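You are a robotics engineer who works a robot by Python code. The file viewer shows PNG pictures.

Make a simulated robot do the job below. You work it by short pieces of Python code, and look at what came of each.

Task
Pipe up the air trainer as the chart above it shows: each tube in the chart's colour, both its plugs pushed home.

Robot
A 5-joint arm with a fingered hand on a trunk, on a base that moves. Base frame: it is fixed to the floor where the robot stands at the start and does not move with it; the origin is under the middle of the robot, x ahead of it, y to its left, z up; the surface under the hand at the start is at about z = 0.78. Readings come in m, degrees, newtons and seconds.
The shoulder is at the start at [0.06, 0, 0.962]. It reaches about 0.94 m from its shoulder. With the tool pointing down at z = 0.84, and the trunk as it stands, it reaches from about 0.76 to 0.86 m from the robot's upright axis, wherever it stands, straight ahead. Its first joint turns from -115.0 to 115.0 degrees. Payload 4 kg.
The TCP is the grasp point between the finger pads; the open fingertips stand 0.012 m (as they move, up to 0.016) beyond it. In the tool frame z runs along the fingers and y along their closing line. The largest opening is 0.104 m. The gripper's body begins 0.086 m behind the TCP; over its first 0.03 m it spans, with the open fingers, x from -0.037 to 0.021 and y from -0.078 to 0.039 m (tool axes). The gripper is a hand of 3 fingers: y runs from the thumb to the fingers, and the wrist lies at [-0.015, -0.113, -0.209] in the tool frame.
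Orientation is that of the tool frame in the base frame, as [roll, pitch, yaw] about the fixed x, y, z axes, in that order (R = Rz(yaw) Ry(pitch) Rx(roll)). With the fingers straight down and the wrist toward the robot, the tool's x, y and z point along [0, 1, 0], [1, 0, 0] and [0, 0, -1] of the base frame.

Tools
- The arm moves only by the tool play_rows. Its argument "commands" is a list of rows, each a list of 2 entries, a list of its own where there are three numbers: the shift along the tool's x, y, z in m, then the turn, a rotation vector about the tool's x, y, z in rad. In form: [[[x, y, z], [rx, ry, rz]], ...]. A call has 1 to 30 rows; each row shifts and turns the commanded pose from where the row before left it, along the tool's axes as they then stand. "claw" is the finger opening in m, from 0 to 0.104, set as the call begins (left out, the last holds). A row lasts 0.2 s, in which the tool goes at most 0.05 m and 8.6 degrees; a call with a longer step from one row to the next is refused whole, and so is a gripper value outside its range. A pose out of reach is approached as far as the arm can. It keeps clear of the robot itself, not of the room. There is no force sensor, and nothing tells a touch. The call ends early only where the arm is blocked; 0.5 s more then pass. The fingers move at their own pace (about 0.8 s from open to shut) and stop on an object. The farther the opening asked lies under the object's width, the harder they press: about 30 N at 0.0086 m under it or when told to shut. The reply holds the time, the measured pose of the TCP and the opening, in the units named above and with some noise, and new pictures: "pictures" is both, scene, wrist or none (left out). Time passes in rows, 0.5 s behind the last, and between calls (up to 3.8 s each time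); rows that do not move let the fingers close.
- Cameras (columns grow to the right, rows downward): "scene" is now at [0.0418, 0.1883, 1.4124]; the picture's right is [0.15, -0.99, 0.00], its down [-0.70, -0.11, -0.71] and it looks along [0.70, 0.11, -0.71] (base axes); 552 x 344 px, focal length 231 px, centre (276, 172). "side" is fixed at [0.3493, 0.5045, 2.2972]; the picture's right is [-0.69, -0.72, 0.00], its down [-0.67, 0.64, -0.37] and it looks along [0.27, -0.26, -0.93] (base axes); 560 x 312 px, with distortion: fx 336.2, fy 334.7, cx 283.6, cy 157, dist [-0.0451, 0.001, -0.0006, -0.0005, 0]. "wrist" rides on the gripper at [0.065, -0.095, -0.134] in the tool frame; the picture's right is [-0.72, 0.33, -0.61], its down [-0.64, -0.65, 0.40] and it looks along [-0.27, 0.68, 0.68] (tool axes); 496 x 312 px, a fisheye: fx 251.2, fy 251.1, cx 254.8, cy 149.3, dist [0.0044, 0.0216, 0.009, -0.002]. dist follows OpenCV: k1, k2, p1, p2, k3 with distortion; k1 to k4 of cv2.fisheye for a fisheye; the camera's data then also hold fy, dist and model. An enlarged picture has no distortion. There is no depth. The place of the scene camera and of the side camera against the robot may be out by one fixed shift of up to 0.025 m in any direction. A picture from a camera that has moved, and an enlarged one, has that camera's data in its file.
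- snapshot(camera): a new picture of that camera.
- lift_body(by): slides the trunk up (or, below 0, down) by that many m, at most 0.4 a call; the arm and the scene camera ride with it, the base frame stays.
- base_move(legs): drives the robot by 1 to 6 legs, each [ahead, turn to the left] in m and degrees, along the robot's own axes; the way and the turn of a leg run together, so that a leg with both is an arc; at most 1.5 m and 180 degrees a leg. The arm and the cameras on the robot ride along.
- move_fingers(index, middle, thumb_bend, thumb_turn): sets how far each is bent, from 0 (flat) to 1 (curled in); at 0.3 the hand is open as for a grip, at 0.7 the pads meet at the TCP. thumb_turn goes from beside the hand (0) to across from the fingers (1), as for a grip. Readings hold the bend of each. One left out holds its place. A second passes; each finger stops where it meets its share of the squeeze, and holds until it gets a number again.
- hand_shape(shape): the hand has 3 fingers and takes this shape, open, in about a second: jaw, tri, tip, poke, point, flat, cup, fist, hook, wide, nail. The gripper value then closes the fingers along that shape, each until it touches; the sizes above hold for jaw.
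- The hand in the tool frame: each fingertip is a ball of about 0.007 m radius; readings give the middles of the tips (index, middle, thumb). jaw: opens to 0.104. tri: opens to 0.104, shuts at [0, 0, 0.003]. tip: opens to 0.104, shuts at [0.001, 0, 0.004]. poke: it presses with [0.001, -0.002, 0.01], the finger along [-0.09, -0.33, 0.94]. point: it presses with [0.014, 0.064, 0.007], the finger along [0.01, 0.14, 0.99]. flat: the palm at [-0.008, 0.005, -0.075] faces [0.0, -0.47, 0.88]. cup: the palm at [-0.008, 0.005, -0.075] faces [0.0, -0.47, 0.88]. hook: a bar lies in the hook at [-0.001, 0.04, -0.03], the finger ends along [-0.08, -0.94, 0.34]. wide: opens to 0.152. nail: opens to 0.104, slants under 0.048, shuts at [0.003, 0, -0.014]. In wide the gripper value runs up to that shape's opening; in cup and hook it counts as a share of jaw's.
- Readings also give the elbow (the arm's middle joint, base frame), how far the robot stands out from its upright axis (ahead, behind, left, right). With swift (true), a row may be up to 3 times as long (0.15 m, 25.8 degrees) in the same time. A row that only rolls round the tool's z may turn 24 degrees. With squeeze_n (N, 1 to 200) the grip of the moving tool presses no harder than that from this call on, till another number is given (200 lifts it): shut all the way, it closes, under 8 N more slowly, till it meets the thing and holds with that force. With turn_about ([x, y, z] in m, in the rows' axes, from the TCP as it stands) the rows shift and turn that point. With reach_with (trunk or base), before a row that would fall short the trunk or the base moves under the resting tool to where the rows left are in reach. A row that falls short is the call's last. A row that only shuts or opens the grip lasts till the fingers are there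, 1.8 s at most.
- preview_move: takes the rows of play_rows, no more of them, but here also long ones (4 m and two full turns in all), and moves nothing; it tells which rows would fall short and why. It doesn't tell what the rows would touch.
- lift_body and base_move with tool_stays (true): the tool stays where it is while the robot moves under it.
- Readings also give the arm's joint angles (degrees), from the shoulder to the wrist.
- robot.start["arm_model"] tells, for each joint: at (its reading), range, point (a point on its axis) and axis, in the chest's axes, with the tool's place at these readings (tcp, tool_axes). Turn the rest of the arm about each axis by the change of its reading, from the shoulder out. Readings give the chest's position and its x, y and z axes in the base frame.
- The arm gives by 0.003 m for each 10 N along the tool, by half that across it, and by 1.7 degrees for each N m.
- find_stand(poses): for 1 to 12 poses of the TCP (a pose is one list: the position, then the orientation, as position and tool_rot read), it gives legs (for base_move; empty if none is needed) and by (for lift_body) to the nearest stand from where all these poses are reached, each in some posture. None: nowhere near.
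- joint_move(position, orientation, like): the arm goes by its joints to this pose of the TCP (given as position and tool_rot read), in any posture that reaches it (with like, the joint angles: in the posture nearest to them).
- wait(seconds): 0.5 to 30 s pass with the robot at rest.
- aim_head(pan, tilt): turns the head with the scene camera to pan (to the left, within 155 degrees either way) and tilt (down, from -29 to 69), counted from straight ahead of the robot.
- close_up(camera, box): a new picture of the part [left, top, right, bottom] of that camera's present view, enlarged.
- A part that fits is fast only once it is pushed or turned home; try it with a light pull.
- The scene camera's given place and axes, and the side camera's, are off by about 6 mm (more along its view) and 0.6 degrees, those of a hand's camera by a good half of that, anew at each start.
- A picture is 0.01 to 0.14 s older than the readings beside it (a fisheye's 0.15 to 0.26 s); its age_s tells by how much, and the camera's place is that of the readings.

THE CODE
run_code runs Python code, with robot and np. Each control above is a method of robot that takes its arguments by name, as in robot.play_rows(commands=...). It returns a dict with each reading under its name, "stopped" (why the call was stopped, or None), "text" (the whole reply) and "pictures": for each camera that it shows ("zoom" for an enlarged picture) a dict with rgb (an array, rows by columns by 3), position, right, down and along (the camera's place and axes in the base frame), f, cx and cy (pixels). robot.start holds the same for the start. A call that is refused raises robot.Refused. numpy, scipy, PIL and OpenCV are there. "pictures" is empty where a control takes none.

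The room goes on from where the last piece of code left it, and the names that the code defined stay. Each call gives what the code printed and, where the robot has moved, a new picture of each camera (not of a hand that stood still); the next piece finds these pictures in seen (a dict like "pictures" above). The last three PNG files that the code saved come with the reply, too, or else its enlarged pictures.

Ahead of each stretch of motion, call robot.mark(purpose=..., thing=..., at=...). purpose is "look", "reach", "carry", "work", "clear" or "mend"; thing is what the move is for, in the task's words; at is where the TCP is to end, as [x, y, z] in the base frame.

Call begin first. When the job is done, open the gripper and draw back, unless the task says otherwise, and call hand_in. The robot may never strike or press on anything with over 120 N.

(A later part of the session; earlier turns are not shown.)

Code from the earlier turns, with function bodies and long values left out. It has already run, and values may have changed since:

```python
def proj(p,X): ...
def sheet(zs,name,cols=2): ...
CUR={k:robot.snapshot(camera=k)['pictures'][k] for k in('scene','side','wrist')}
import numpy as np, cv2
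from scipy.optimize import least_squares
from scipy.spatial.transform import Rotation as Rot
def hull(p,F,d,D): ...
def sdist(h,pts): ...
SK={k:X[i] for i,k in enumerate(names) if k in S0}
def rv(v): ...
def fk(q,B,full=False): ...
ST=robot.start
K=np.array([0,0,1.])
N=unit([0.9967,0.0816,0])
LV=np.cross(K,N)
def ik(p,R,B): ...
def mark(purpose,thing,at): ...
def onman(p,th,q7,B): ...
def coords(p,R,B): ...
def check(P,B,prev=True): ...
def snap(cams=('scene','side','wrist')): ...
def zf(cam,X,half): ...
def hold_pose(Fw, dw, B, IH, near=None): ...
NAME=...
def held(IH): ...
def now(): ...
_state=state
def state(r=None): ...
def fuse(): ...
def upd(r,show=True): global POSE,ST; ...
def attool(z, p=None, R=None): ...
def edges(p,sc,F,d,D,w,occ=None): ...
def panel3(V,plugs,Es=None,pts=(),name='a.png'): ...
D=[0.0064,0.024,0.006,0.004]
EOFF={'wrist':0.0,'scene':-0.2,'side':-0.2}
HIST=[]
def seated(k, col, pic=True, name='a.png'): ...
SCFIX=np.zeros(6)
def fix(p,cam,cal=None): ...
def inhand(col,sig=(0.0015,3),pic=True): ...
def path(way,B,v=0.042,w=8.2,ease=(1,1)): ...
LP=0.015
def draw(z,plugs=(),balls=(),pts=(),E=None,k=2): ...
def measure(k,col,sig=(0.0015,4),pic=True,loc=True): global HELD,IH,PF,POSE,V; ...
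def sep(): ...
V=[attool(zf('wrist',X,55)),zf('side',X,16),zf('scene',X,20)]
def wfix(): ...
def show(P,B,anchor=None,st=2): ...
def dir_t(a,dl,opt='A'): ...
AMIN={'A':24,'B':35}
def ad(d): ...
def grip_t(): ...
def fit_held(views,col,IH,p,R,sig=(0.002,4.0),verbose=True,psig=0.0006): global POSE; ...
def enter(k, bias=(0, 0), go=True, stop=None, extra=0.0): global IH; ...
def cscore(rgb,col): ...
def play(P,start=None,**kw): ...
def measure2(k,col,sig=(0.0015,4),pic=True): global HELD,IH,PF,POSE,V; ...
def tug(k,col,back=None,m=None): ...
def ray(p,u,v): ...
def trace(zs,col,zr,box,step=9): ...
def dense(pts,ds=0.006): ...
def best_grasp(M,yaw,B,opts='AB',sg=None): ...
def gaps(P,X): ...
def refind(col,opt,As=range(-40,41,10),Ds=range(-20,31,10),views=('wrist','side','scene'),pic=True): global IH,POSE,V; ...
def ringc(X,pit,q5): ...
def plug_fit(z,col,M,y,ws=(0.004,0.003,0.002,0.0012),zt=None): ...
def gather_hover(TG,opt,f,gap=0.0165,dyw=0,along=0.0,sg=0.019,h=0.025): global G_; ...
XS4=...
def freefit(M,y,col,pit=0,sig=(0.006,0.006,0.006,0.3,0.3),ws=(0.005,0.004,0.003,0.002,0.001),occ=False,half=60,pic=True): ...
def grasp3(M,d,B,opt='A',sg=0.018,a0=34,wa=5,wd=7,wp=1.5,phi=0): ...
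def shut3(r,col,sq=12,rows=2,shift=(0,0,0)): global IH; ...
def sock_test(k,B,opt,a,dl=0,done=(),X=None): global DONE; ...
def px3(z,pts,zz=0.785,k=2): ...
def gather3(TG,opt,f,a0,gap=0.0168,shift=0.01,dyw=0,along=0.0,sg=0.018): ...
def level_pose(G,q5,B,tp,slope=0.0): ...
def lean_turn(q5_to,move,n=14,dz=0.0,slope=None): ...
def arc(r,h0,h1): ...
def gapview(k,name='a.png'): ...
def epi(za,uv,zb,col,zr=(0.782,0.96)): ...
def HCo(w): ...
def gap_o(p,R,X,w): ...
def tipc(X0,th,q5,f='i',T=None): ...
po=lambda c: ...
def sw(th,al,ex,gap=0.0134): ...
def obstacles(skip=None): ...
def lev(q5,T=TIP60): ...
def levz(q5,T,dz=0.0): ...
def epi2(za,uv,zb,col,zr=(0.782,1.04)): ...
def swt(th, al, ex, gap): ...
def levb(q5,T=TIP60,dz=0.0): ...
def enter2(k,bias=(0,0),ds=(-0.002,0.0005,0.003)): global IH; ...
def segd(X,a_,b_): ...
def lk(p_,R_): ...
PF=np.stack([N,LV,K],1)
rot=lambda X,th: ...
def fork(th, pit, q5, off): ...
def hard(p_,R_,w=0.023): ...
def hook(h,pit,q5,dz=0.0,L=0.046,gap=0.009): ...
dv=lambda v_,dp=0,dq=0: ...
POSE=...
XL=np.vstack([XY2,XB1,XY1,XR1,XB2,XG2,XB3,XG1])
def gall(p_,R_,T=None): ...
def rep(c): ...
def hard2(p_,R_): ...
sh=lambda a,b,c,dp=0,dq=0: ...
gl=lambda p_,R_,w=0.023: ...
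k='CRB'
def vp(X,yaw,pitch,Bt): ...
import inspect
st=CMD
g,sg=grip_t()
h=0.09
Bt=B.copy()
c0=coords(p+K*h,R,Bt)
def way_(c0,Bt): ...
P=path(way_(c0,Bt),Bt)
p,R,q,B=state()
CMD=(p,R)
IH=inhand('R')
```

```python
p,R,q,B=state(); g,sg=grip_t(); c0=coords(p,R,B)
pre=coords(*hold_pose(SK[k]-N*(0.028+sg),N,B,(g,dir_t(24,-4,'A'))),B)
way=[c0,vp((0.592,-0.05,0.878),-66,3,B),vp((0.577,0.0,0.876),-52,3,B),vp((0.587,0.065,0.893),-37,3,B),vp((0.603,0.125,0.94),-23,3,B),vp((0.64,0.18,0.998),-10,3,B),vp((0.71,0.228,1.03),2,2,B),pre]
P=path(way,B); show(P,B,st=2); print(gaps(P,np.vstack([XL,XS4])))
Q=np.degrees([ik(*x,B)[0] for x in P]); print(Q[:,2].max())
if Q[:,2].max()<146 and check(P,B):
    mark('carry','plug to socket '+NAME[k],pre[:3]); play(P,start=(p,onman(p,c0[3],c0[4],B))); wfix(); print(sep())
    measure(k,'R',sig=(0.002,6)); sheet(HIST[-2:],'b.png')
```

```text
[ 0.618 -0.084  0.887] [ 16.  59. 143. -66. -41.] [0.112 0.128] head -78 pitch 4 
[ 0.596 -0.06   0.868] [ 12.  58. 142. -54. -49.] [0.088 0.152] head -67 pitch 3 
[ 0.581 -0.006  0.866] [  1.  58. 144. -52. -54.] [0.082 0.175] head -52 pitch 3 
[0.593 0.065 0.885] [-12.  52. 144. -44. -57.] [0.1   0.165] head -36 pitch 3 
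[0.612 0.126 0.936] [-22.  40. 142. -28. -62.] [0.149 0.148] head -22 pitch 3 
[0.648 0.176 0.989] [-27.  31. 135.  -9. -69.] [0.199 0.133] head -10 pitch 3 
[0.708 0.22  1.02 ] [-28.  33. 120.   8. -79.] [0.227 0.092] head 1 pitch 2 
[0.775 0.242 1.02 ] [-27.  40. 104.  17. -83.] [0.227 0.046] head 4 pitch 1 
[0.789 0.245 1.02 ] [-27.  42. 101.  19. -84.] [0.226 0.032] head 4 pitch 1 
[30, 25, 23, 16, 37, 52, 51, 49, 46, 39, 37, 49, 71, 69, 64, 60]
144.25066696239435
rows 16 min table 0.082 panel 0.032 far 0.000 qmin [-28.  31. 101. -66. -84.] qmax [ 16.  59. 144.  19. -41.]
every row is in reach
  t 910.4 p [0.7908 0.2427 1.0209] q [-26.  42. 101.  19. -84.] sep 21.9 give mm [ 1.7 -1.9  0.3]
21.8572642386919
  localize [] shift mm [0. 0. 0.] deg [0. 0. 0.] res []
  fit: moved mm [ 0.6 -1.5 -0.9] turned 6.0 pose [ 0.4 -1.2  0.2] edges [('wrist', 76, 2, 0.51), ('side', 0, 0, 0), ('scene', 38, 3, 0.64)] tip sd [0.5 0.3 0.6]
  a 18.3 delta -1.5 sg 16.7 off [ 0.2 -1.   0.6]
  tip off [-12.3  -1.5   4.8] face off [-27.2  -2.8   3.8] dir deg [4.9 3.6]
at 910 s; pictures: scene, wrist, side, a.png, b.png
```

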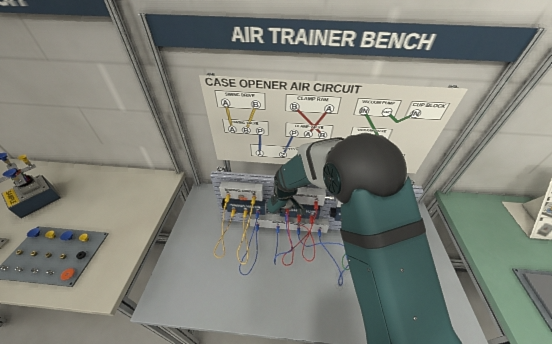

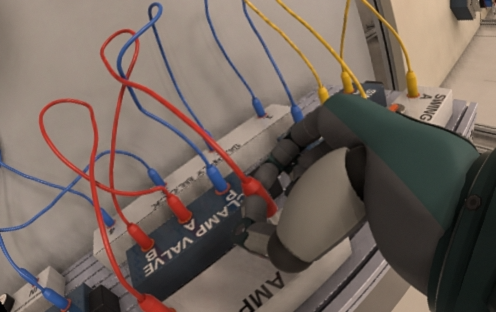

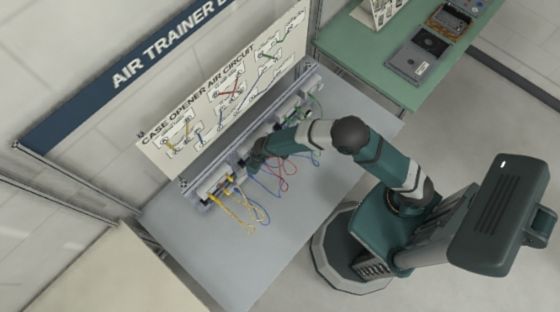

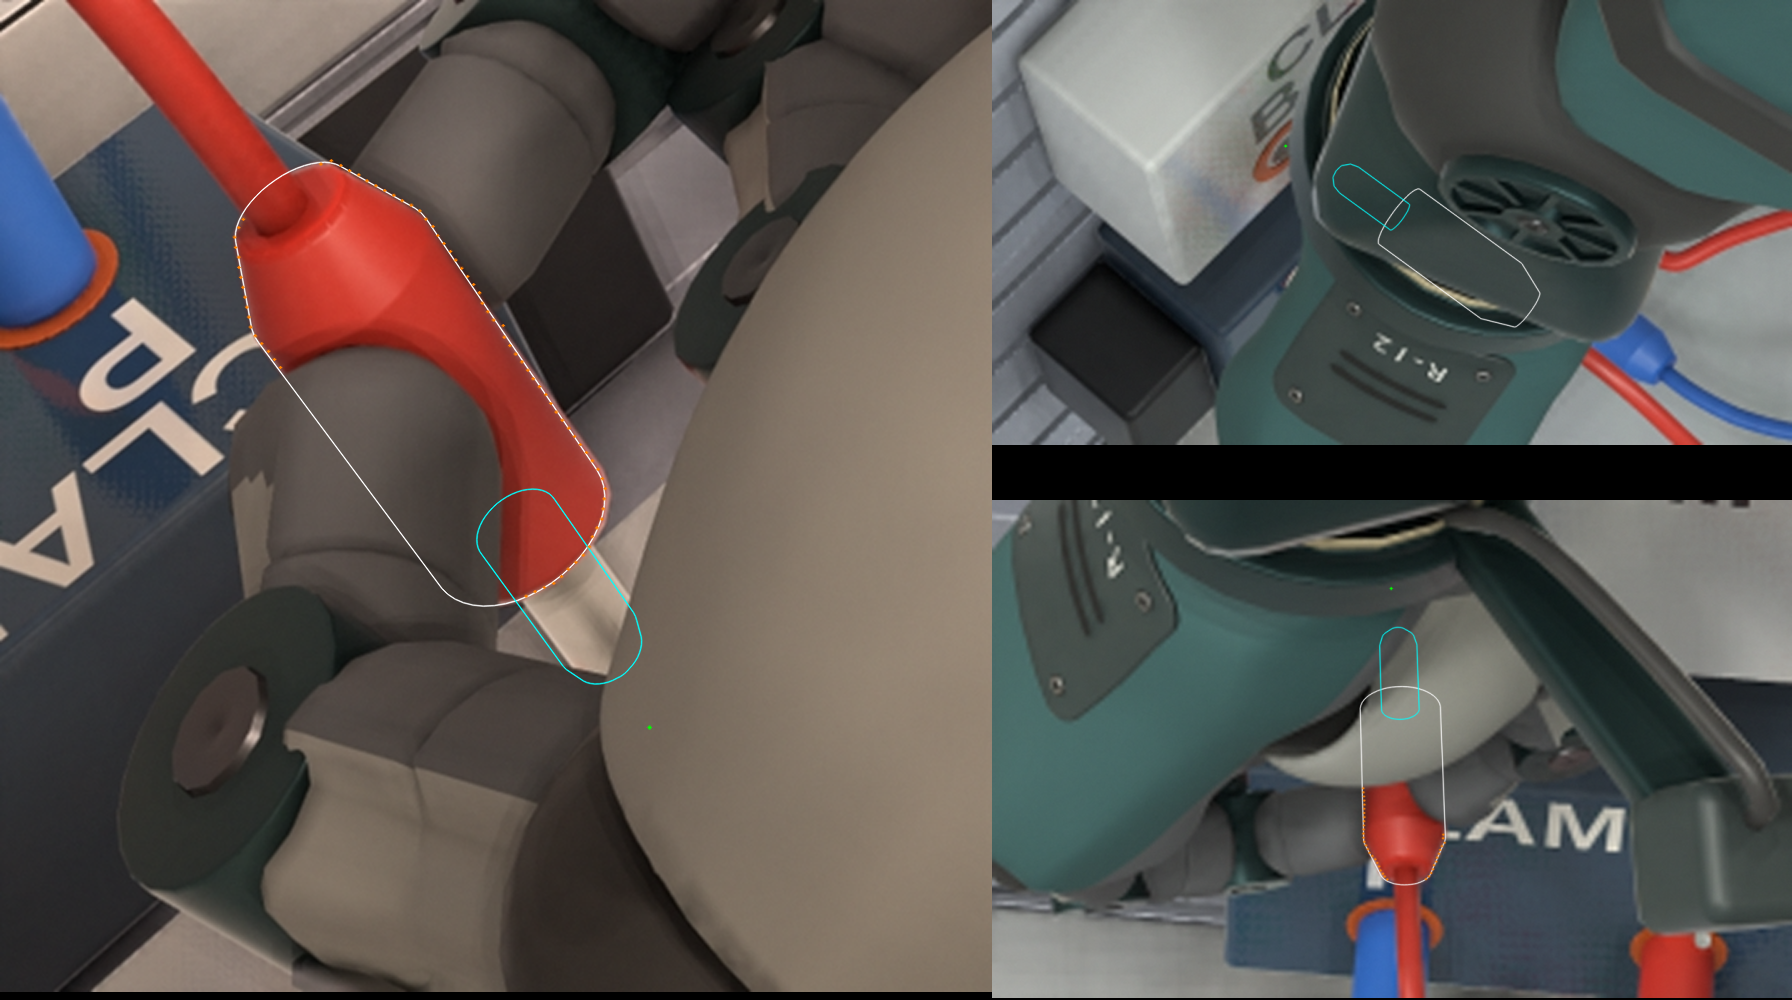

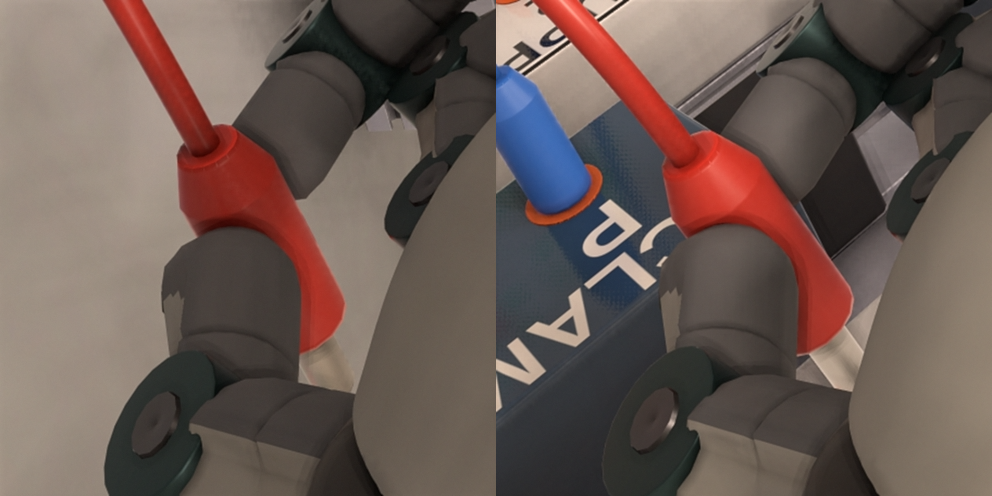

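```python
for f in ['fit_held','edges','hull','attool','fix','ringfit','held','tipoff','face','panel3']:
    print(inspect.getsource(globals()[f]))
print(SCFIX*1000)
for kk,cc in [('CVP','B'),('CVA','R'),('CVB','R'),('CRA','R'),('SDB','Y'),('SVP','B'),('S2','B'),('S3','B'),('SDA','Y'),('SVB','Y')]: seated(kk,cc,pic=False)
```

```text
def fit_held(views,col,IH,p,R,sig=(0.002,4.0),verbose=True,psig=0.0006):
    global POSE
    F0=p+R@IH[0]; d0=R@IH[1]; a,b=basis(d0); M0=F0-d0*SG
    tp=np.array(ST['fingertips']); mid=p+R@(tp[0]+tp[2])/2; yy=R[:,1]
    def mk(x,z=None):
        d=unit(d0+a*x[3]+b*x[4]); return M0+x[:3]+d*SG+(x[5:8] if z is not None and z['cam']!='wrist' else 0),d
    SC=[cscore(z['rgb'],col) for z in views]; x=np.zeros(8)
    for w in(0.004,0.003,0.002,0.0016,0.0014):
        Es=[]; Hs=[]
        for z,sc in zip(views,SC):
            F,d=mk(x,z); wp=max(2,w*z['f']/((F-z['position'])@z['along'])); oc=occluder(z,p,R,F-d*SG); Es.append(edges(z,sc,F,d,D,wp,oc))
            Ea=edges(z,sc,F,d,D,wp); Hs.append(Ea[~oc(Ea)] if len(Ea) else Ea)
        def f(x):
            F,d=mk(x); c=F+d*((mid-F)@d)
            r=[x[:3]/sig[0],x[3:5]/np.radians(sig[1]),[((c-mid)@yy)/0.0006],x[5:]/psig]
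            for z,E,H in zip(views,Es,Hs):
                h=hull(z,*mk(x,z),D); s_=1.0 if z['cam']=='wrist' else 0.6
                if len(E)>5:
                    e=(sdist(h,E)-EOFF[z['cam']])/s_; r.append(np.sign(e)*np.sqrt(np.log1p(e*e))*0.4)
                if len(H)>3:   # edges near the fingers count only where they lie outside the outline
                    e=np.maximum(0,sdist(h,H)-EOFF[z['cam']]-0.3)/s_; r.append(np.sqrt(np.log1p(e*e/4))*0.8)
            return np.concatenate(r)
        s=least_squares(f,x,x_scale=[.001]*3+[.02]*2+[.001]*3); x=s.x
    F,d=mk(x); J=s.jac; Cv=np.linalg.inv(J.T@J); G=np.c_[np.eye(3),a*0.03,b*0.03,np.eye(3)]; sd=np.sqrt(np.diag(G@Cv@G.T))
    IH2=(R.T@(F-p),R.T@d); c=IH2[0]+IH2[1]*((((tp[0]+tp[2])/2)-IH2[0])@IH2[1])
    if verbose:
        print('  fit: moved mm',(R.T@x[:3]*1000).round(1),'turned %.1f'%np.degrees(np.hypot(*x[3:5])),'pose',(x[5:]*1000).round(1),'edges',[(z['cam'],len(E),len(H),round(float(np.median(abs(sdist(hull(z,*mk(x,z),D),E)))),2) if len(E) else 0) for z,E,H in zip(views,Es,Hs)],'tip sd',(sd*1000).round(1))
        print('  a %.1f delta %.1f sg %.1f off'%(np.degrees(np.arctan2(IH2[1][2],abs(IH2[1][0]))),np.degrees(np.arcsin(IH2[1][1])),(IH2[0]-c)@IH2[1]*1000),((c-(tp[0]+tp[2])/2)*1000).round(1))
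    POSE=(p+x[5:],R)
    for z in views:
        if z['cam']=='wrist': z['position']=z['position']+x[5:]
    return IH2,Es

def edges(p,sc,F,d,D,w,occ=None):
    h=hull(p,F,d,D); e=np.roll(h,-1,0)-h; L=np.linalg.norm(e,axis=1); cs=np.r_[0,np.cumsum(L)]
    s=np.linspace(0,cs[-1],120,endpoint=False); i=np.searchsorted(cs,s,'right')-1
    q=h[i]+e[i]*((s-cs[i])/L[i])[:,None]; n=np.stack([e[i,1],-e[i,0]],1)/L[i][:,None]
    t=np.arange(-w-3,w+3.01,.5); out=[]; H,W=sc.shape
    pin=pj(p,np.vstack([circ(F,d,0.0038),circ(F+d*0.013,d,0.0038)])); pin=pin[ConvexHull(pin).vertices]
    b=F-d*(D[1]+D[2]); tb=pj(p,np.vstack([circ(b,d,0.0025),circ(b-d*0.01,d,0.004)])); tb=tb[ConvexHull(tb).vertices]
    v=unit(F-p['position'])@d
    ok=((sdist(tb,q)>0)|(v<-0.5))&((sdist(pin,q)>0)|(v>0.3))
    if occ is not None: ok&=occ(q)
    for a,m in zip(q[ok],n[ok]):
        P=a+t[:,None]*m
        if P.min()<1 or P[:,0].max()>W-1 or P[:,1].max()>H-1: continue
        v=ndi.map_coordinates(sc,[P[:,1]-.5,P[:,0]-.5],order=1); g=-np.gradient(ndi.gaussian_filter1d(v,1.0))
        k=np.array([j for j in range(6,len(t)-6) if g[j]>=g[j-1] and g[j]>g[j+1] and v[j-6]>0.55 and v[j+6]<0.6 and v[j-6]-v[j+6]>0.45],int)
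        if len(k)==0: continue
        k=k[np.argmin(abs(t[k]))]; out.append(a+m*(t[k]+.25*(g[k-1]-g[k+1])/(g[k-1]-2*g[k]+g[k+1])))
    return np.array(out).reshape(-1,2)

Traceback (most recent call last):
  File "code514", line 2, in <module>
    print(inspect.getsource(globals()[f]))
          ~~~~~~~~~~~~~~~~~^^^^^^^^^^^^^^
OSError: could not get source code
at 910 s; pictures: none, as the robot has not moved
```

```python
print(SCFIX*1000, EOFF)
for kk,cc in [('CVP','B'),('CVA','R'),('CVB','R'),('CRA','R'),('SDB','Y'),('SVP','B'),('S2','B'),('S3','B'),('SDA','Y'),('SVB','Y')]: seated(kk,cc,pic=False)
```

```text
[-0.0169  0.1419  0.1388  0.1259  0.0763  0.2015] {'wrist': 0.0, 'scene': -0.2, 'side': -0.2}
  seated CVP [('side', [0.0, 0.0], 0), ('scene', [-0.6, 0.1], 56)]
  seated CVA [('side', [0.0, 0.0], 0), ('scene', [-0.6, 0.5], 67)]
  seated CVB [('side', [0.0, 0.0], 0), ('scene', [-0.8, 0.4], 75)]
  seated CRA [('side', [0.0, 0.0], 0), ('scene', [-0.7, 0.5], 47)]
  seated SDB [('side', [-0.4, 0.9], 47), ('scene', [-0.2, 0.4], 67)]
  seated SVP [('side', [-0.2, 0.2], 71), ('scene', [-0.4, 0.1], 90)]
  seated S2 [('side', [-0.4, -0.2], 89), ('scene', [-0.7, -0.3], 84)]
  seated S3 [('side', [0.6, -0.2], 28), ('scene', [-0.1, 0.0], 69)]
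  seated SDA [('side', [-0.3, 0.8], 52), ('scene', [-0.2, 0.2], 63)]
  seated SVB [('side', [-0.0, 0.1], 96), ('scene', [-0.3, -0.1], 79)]
at 910 s; pictures: 5013_zoom.png, 5016_zoom.png, 5017_zoom.png
```

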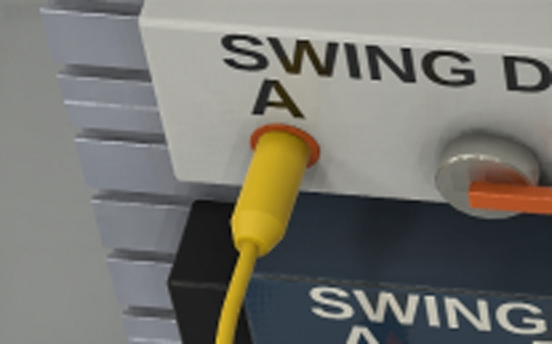

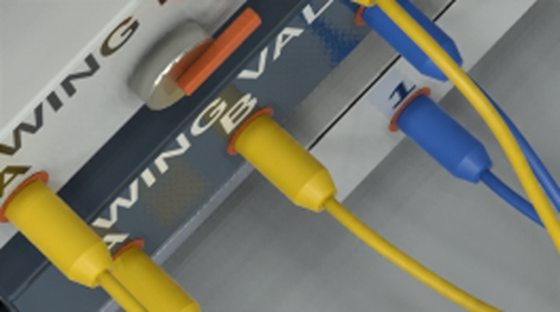

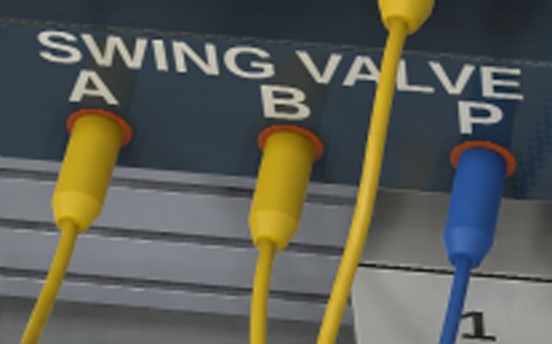

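```python
COLK={**{x:'B' for x in 'S1 SVP S4 PG S3 VVP S2 CVP'.split()},**{x:'Y' for x in 'SDA SVA SDB SVB'.split()},**{x:'R' for x in 'CRA CVA CVB CRB'.split()},**{x:'G' for x in 'VVA VPI CUP VPV'.split()}}
def locp(keys=('CVP','CVA','CVB','S2','S3','SVP','SVB','SDB','SDA','S1'),pic=False):
    global POSE
    p,R=POSE; pf=fix(CUR['wrist'],'wrist'); O=[]
    for kk in keys:
        X=SK[kk]-N*0.014; u,v=proj(pf,X)
        if not(14<u<482 and 14<v<298): continue
        z=attool(zf('wrist',X,40)); O.append((kk,z,cscore(z['rgb'],COLK[kk])))
    x=np.zeros(6); FF=lambda kk:SK[kk]-N*0.0005
    for w in(0.003,0.0018,0.0012):
        Es=[]
        for kk,z,sc in O:
            zz=attool(z,p+x[:3],rv(x[3:])@R); Es.append(edges(zz,sc,FF(kk),N,D,max(2,w*zz['f']/((SK[kk]-zz['position'])@zz['along']))))
        def f(x):
            r=[x[:3]/0.001,x[3:]/0.003]
            for (kk,z,sc),E in zip(O,Es):
                if len(E)<20: continue
                e=sdist(hull(attool(z,p+x[:3],rv(x[3:])@R),FF(kk),N,D),E)/1.2; r.append(np.sign(e)*np.sqrt(np.log1p(e*e))*0.3)
            return np.concatenate(r)
        x=least_squares(f,x,x_scale=1e-3).x
    POSE=(p+x[:3],rv(x[3:])@R)
    print('  locp shift',((x[:3]@PF)*1000).round(1),'deg',np.degrees(x[3:]).round(2),[(kk,len(E),round(float(np.median(abs(sdist(hull(attool(z),FF(kk),N,D),E)))),1) if len(E) else 0) for (kk,z,sc),E in zip(O,Es)])
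    if pic: sheet([draw(attool(z),plugs=[(FF(kk),N)],E=E) for (kk,z,sc),E in zip(O,Es)],'b.png',4)
def measure4(k,col,sig=(0.0015,4),pic=True,lp=False):
    global IH,V,POSE,HELD
    snap(); POSE=fuse(); locp(pic=lp)
    p,R,q,B=state(); F,d=held(IH)
    V=[attool(zf('wrist',F-d*.002,45)),zf('side',F,14),zf('scene',F-d*.005,16)]
    ih,Es=fit_held(V,col,IH,p,R,sig=sig,psig=0.0004); HELD=len(Es[0])>15
    if HELD: IH=ih
    F,d=held(IH)
    print('  tip off',(((F+d*LP-SK[k])@PF)*1000).round(1),'face off',(((F-SK[k])@PF)*1000).round(1),'dir deg',np.degrees(d@PF)[1:].round(1))
    if pic: panel3(V,[(F,d)],Es,[SK[k]])
measure4(k,'R',lp=True); measure4(k,'R')
```

```text
locp shift [-0.1 -1.5  1.4] deg [0.1  0.11 0.11] [('CVP', 112, 0.6), ('CVA', 110, 1.4), ('CVB', 110, 0.8), ('S2', 64, 1.3), ('S3', 93, 1.0), ('SVP', 63, 0.8), ('SVB', 65, 0.6), ('SDB', 0, 0), ('SDA', 110, 1.2), ('S1', 112, 0.6)]
  fit: moved mm [-0.3  0.5  0.6] turned 1.3 pose [-0.1 -0.1 -0.1] edges [('wrist', 76, 2, 0.54), ('side', 0, 0, 0), ('scene', 38, 1, 0.51)] tip sd [0.5 0.2 0.6]
  a 17.3 delta -2.4 sg 17.2 off [ 0.3 -0.4  1. ]
  tip off [-12.3  -1.7   6. ] face off [-27.2  -3.    4.7] dir deg [4.8 4.8]
  locp shift [-0.1 -1.5  1.4] deg [0.1  0.11 0.11] [('CVP', 112, 0.6), ('CVA', 110, 1.3), ('CVB', 110, 0.8), ('S2', 64, 1.3), ('S3', 93, 1.1), ('SVP', 63, 0.8), ('SVB', 65, 0.6), ('SDB', 0, 0), ('SDA', 110, 1.2), ('S1', 112, 0.6)]
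  fit: moved mm [-0.   0.1  0.1] turned 0.5 pose [-0.  -0.1 -0. ] edges [('wrist', 77, 2, 0.54), ('side', 0, 0, 0), ('scene', 38, 1, 0.51)] tip sd [0.5 0.2 0.6]
  a 17.0 delta -2.8 sg 17.2 off [ 0.4 -0.3  1.2]
  tip off [-12.2  -1.8   6.1] face off [-27.1  -3.    4.7] dir deg [4.6 5.2]
at 910 s; pictures: a.png
```

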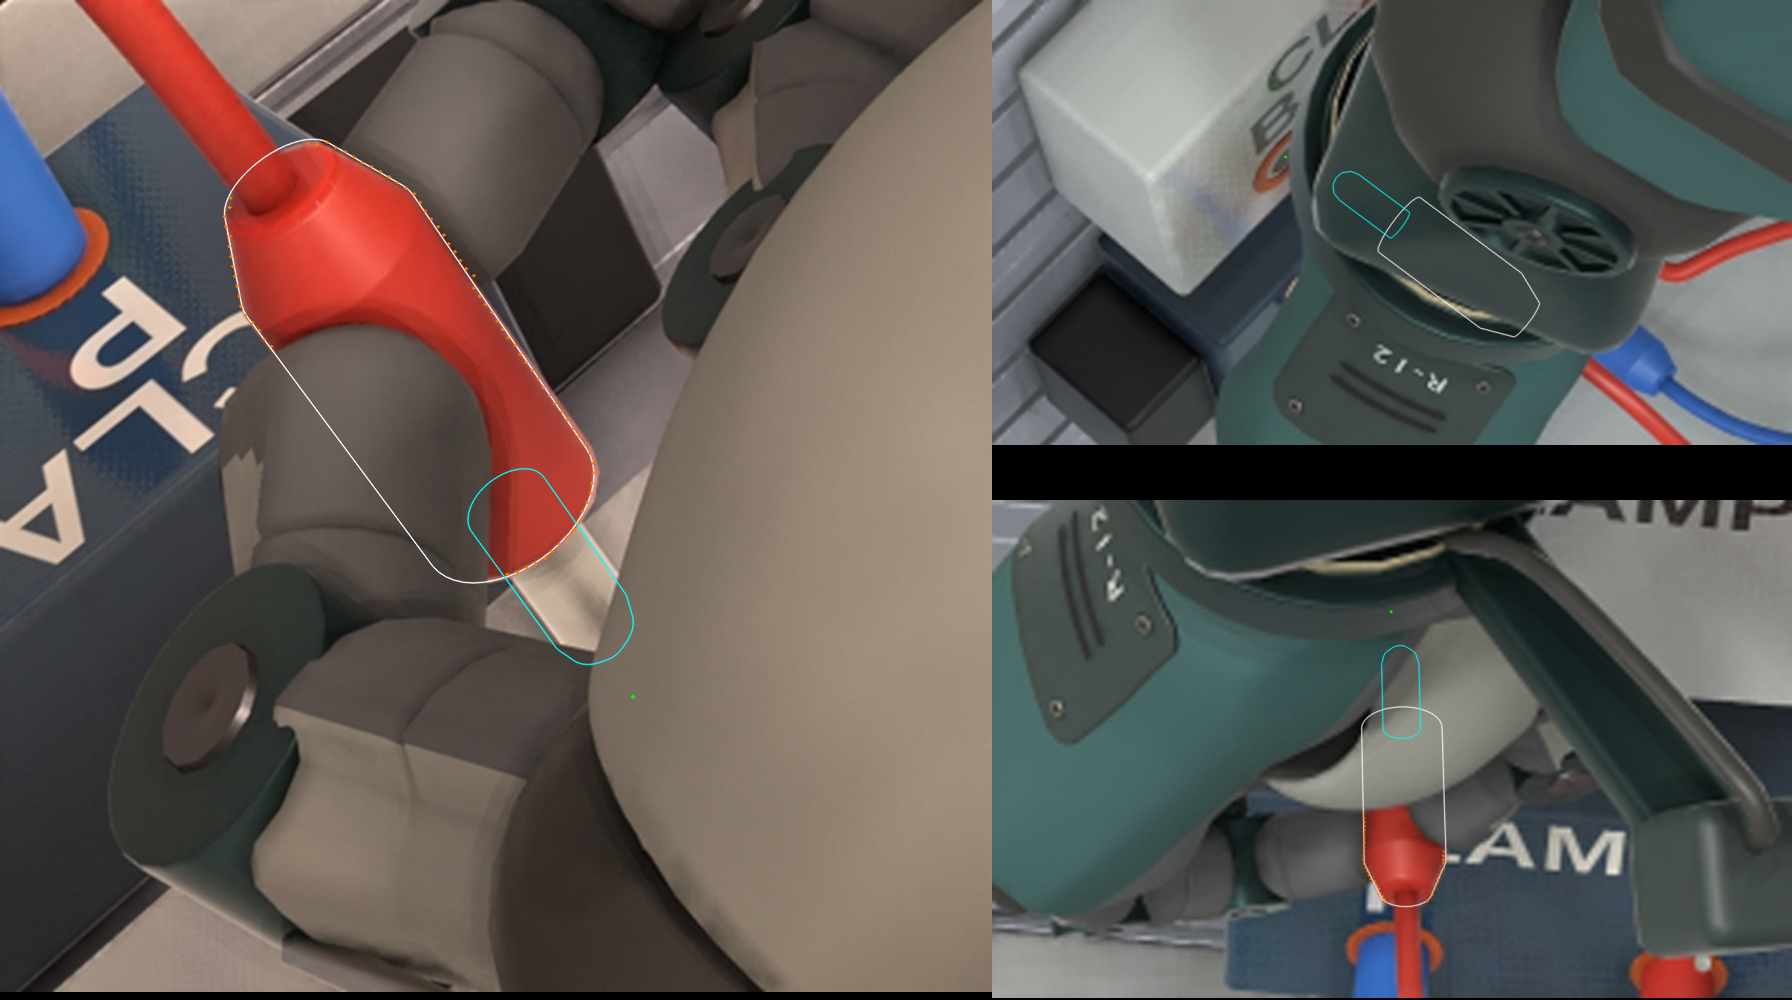

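```python
AMIN['A']=22
enter(k,stop=-0.002); wfix(); measure4(k,'R',lp=True)
```

```text
Traceback (most recent call last):
  File "code123", line 13, in enter
    if check(P,B) and go:
       ~~~~~^^^^^
  File "code18", line 37, in check
    c=[clear(p,R,B) for p,R in P]; Q=np.degrees([x[2] for x in c])
       ~~~~~^^^^^^^
  File "code215", line 9, in clear
    oc,orr=obstacles(SKIP); do=(np.linalg.norm(C[:,None]-oc[None],axis=2)-orr).min(1)-r
           ~~~~~~~~~^^^^^^
  File "code379", line 8, in obstacles
    for c_,u,rr in((cc,0.002,rc-0.002),(cc,0.002,0.008),(cc,0.010,0.012),(gcen,0.003,0.019),(gcen,0.003,0.009),(gcen,0.009,0.019)): C.append(c_+N*u+v*rr); r.append(0.003)
                                                                                                                                             ~~^~~~
numpy._core._exceptions._UFuncNoLoopError: ufunc 'add' did not contain a loop with signature matching types (dtype('<U1'), dtype('float64')) -> None
at 910 s; pictures: none, as the robot has not moved
```

```python
cc=SK['CUP']-LV*0.055-N*0.015
enter(k,stop=-0.002); wfix(); measure4(k,'R',lp=True)
```

```text
rows 2 min table 0.223 panel 0.019 far 0.000 qmin [-26.  43.  98.  21. -82.] qmax [-26.  44.  99.  22. -82.]
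every row is in reach
  t 911.2 p [0.7987 0.247  1.0167] q [-26.  44.  97.  22. -82.] sep 21.6 give mm [-0.8  2.6  0. ]
  locp shift [-2.2 -1.8  0.1] deg [0.1  0.13 0.14] [('CVP', 112, 0.6), ('CVA', 111, 1.3), ('CVB', 110, 0.8), ('S2', 66, 1.0), ('S3', 93, 0.8), ('SVP', 74, 0.7), ('SVB', 81, 0.7), ('SDB', 0, 0), ('SDA', 110, 1.7), ('S1', 112, 0.6)]
  fit: moved mm [ 0.  -0.1  0.5] turned 1.7 pose [0.2 0.2 0.2] edges [('wrist', 76, 3, 0.33), ('side', 0, 0, 0), ('scene', 39, 7, 1.97)] tip sd [0.6 0.2 0.6]
  a 18.0 delta -1.4 sg 18.3 off [ 0.5 -0.2  1.6]
  tip off [-5.1  1.  -1. ] face off [-20.1   0.1  -1.7] dir deg [3.4 2.4]
at 911 s; pictures: scene, wrist, side, a.png
```

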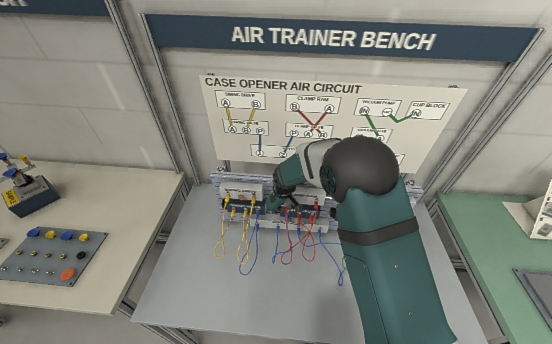

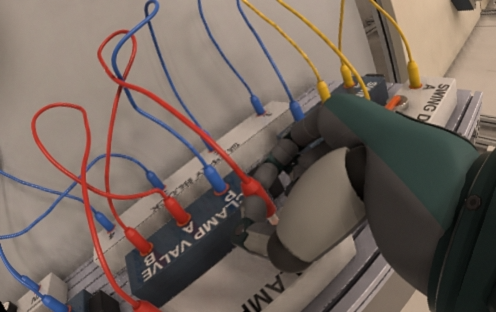

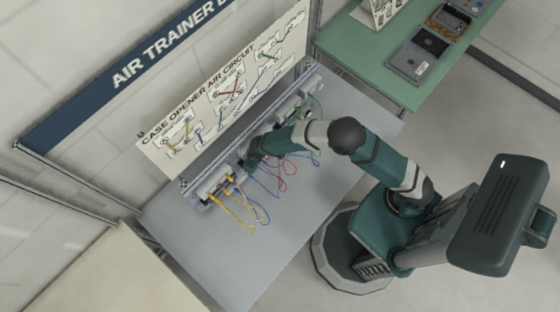

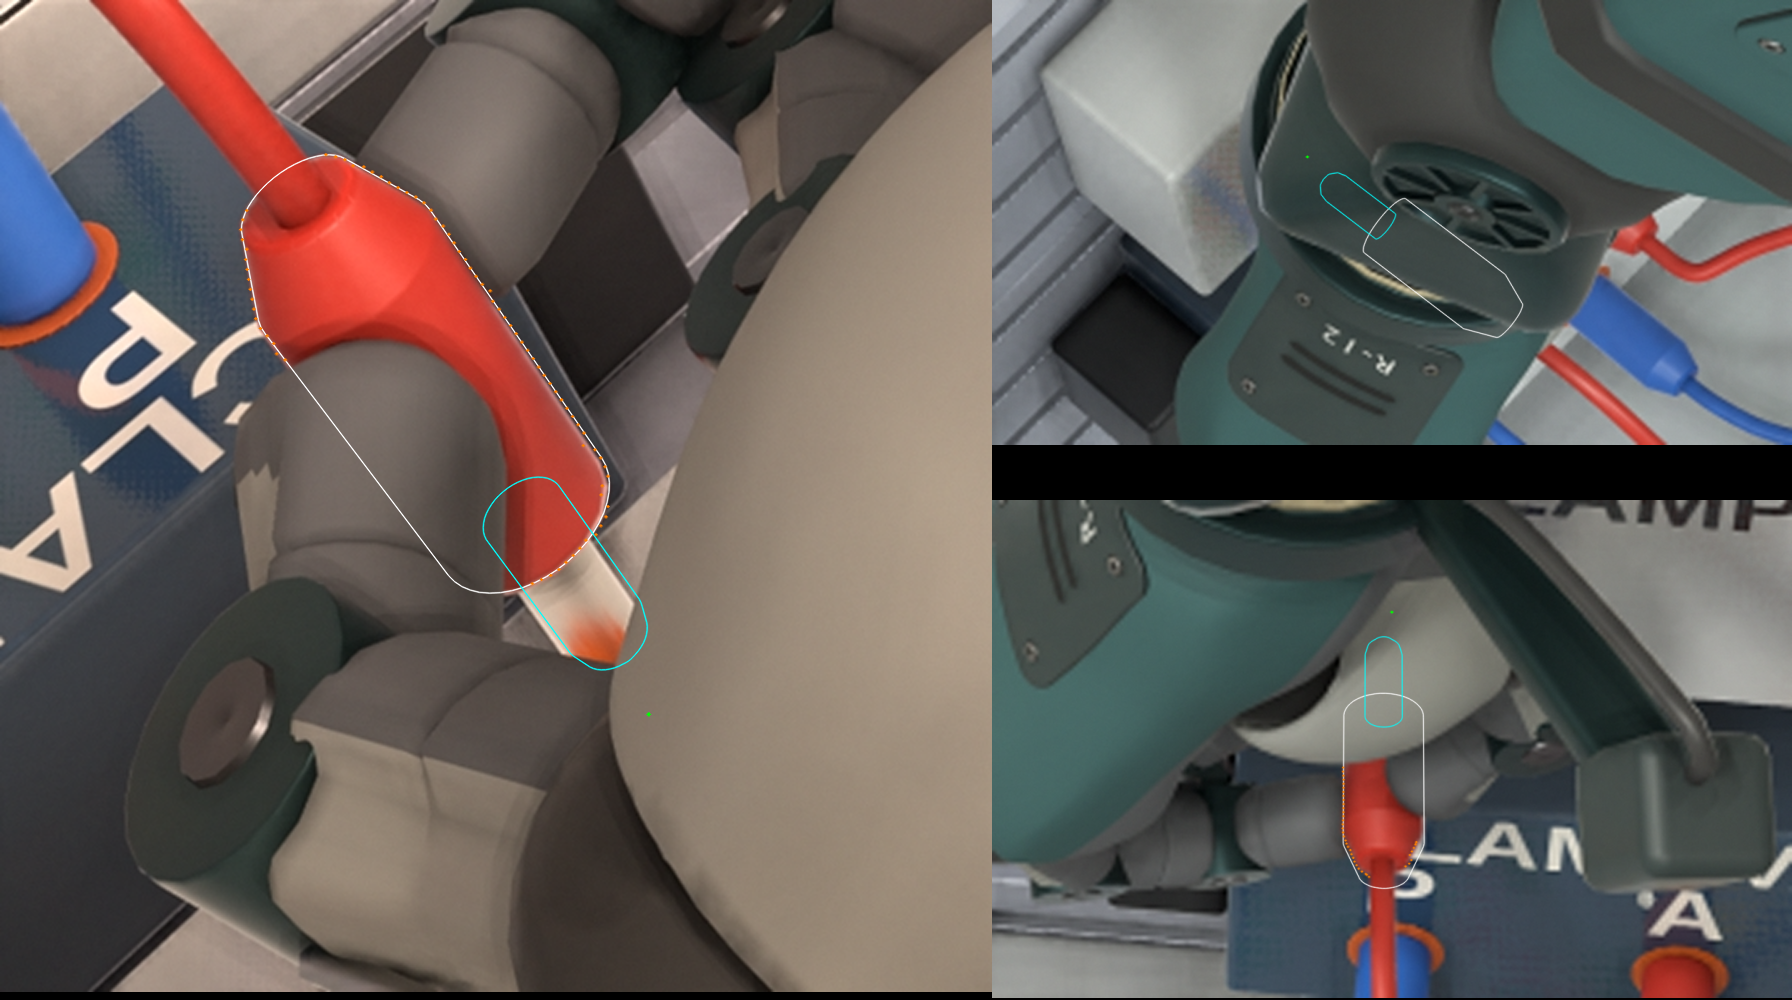

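```python
print(fuse()[0],_state(ST)[0],now()[0],fk(state()[2],state()[3])[0])
measure4(k,'R',lp=True,pic=True)
p,R,q,B=state(); print(p)
pf=fix(CUR['wrist'],'wrist')
zs=[]
for kk in ('CVP','CVA','CVB','S3','SVP','SVB','SDA','S1'):
    z=attool(zf('wrist',SK[kk]-N*0.014,40)); zs.append(draw(z,plugs=[(SK[kk]-N*.0005,N)]))
sheet(zs,'b.png',4)
```

```text
[0.7987 0.247  1.0167] [0.7987 0.2474 1.0169] [0.799  0.2457 1.0178] [0.7993 0.2478 1.0166]
  locp shift [-2.2 -1.8  0.1] deg [0.1  0.13 0.14] [('CVP', 112, 0.6), ('CVA', 111, 1.3), ('CVB', 110, 0.8), ('S2', 67, 1.1), ('S3', 93, 0.8), ('SVP', 74, 0.7), ('SVB', 81, 0.6), ('SDB', 0, 0), ('SDA', 110, 1.7), ('S1', 112, 0.6)]
  fit: moved mm [-0.  -0.1 -0.1] turned 0.2 pose [0.2 0.2 0.2] edges [('wrist', 76, 3, 0.43), ('side', 0, 0, 0), ('scene', 39, 7, 1.8)] tip sd [0.6 0.2 0.6]
  a 18.1 delta -1.2 sg 18.2 off [ 0.5 -0.2  1.5]
  tip off [-5.1  1.  -1. ] face off [-20.1   0.1  -1.6] dir deg [3.5 2.2]
[0.7969 0.2452 1.0169]
at 911 s; pictures: a.png
```

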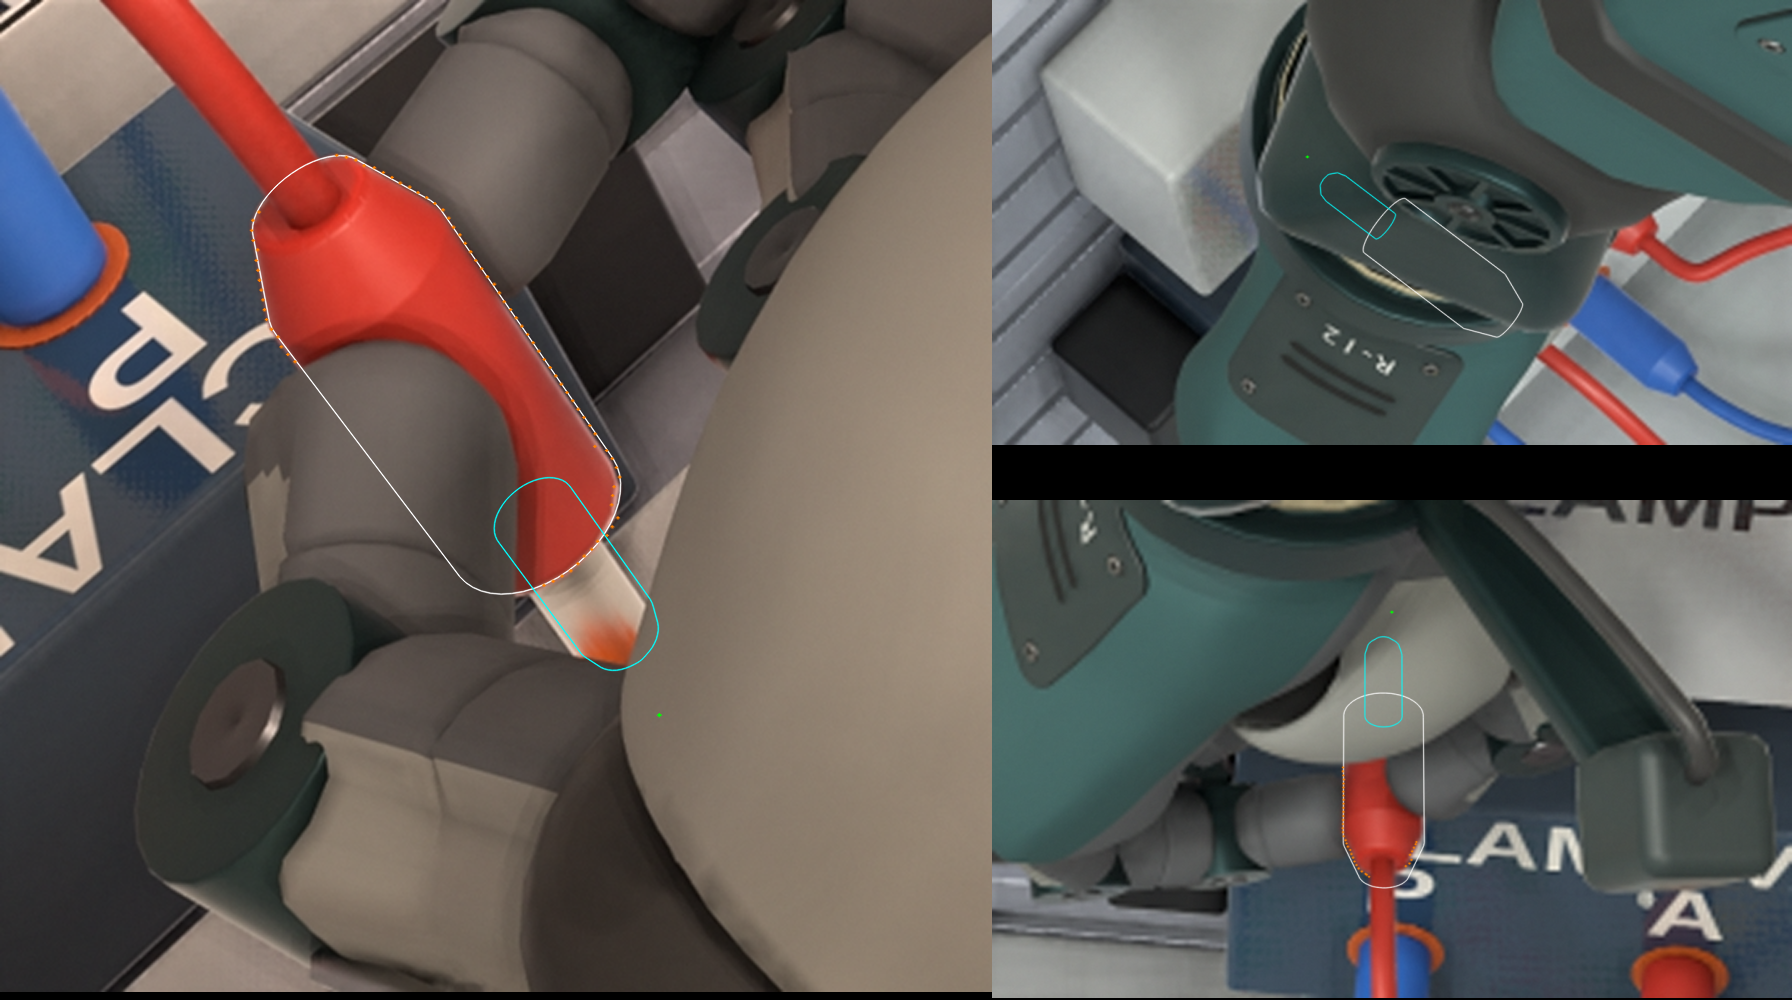

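```python
print({c:CUR[c].get('age_s') for c in CUR})
upd(robot.wait(seconds=0.5)); print(fuse()[0],_state(ST)[0],fk(state()[2],state()[3])[0])
measure4(k,'R')
p,R,q,B=state(); print(p)
zs=[]
for kk in ('CVP','CVA','CVB','S3','SVP','SVB','SDA','S1'):
    z=attool(zf('wrist',SK[kk]-N*0.014,40)); zs.append(draw(z,plugs=[(SK[kk]-N*.0005,N)],k=1))
sheet(zs,'b.png',3)
```

```text
{'scene': 0.025, 'side': 0.032, 'wrist': 0.183}
t 911.7 stop None p [0.7988 0.2469 1.0164] w 0.0057 q [-26.4  44.   97.2  21.9 -81.8] tips [0.0033, 0.009, -0.0134] [0.0024, -0.0125, -0.0149] bend [0.74, 1.0, 0.5, 1.0]
[0.7988 0.2469 1.0164] [0.799  0.2474 1.0168] [0.7989 0.2475 1.0156]
  locp shift [ 0.1 -1.6  1.2] deg [0.13 0.06 0.07] [('CVP', 112, 0.6), ('CVA', 111, 1.2), ('CVB', 110, 0.9), ('S2', 67, 1.1), ('S3', 91, 1.1), ('SVP', 82, 0.5), ('SVB', 92, 0.7), ('SDB', 0, 0), ('SDA', 110, 1.4), ('S1', 112, 0.8)]
  fit: moved mm [-0.   0.2  0.2] turned 0.7 pose [-0.1  0.2 -0.1] edges [('wrist', 76, 3, 0.3), ('side', 0, 0, 0), ('scene', 41, 3, 0.46)] tip sd [0.5 0.2 0.6]
  a 17.7 delta -1.9 sg 18.3 off [ 0.6 -0.   1.7]
  tip off [-2.9  1.  -0.3] face off [-17.9   0.2  -1.1] dir deg [3.  2.9]
[0.799  0.2455 1.0175]
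at 912 s; pictures: scene, wrist, side, a.png, b.png
```

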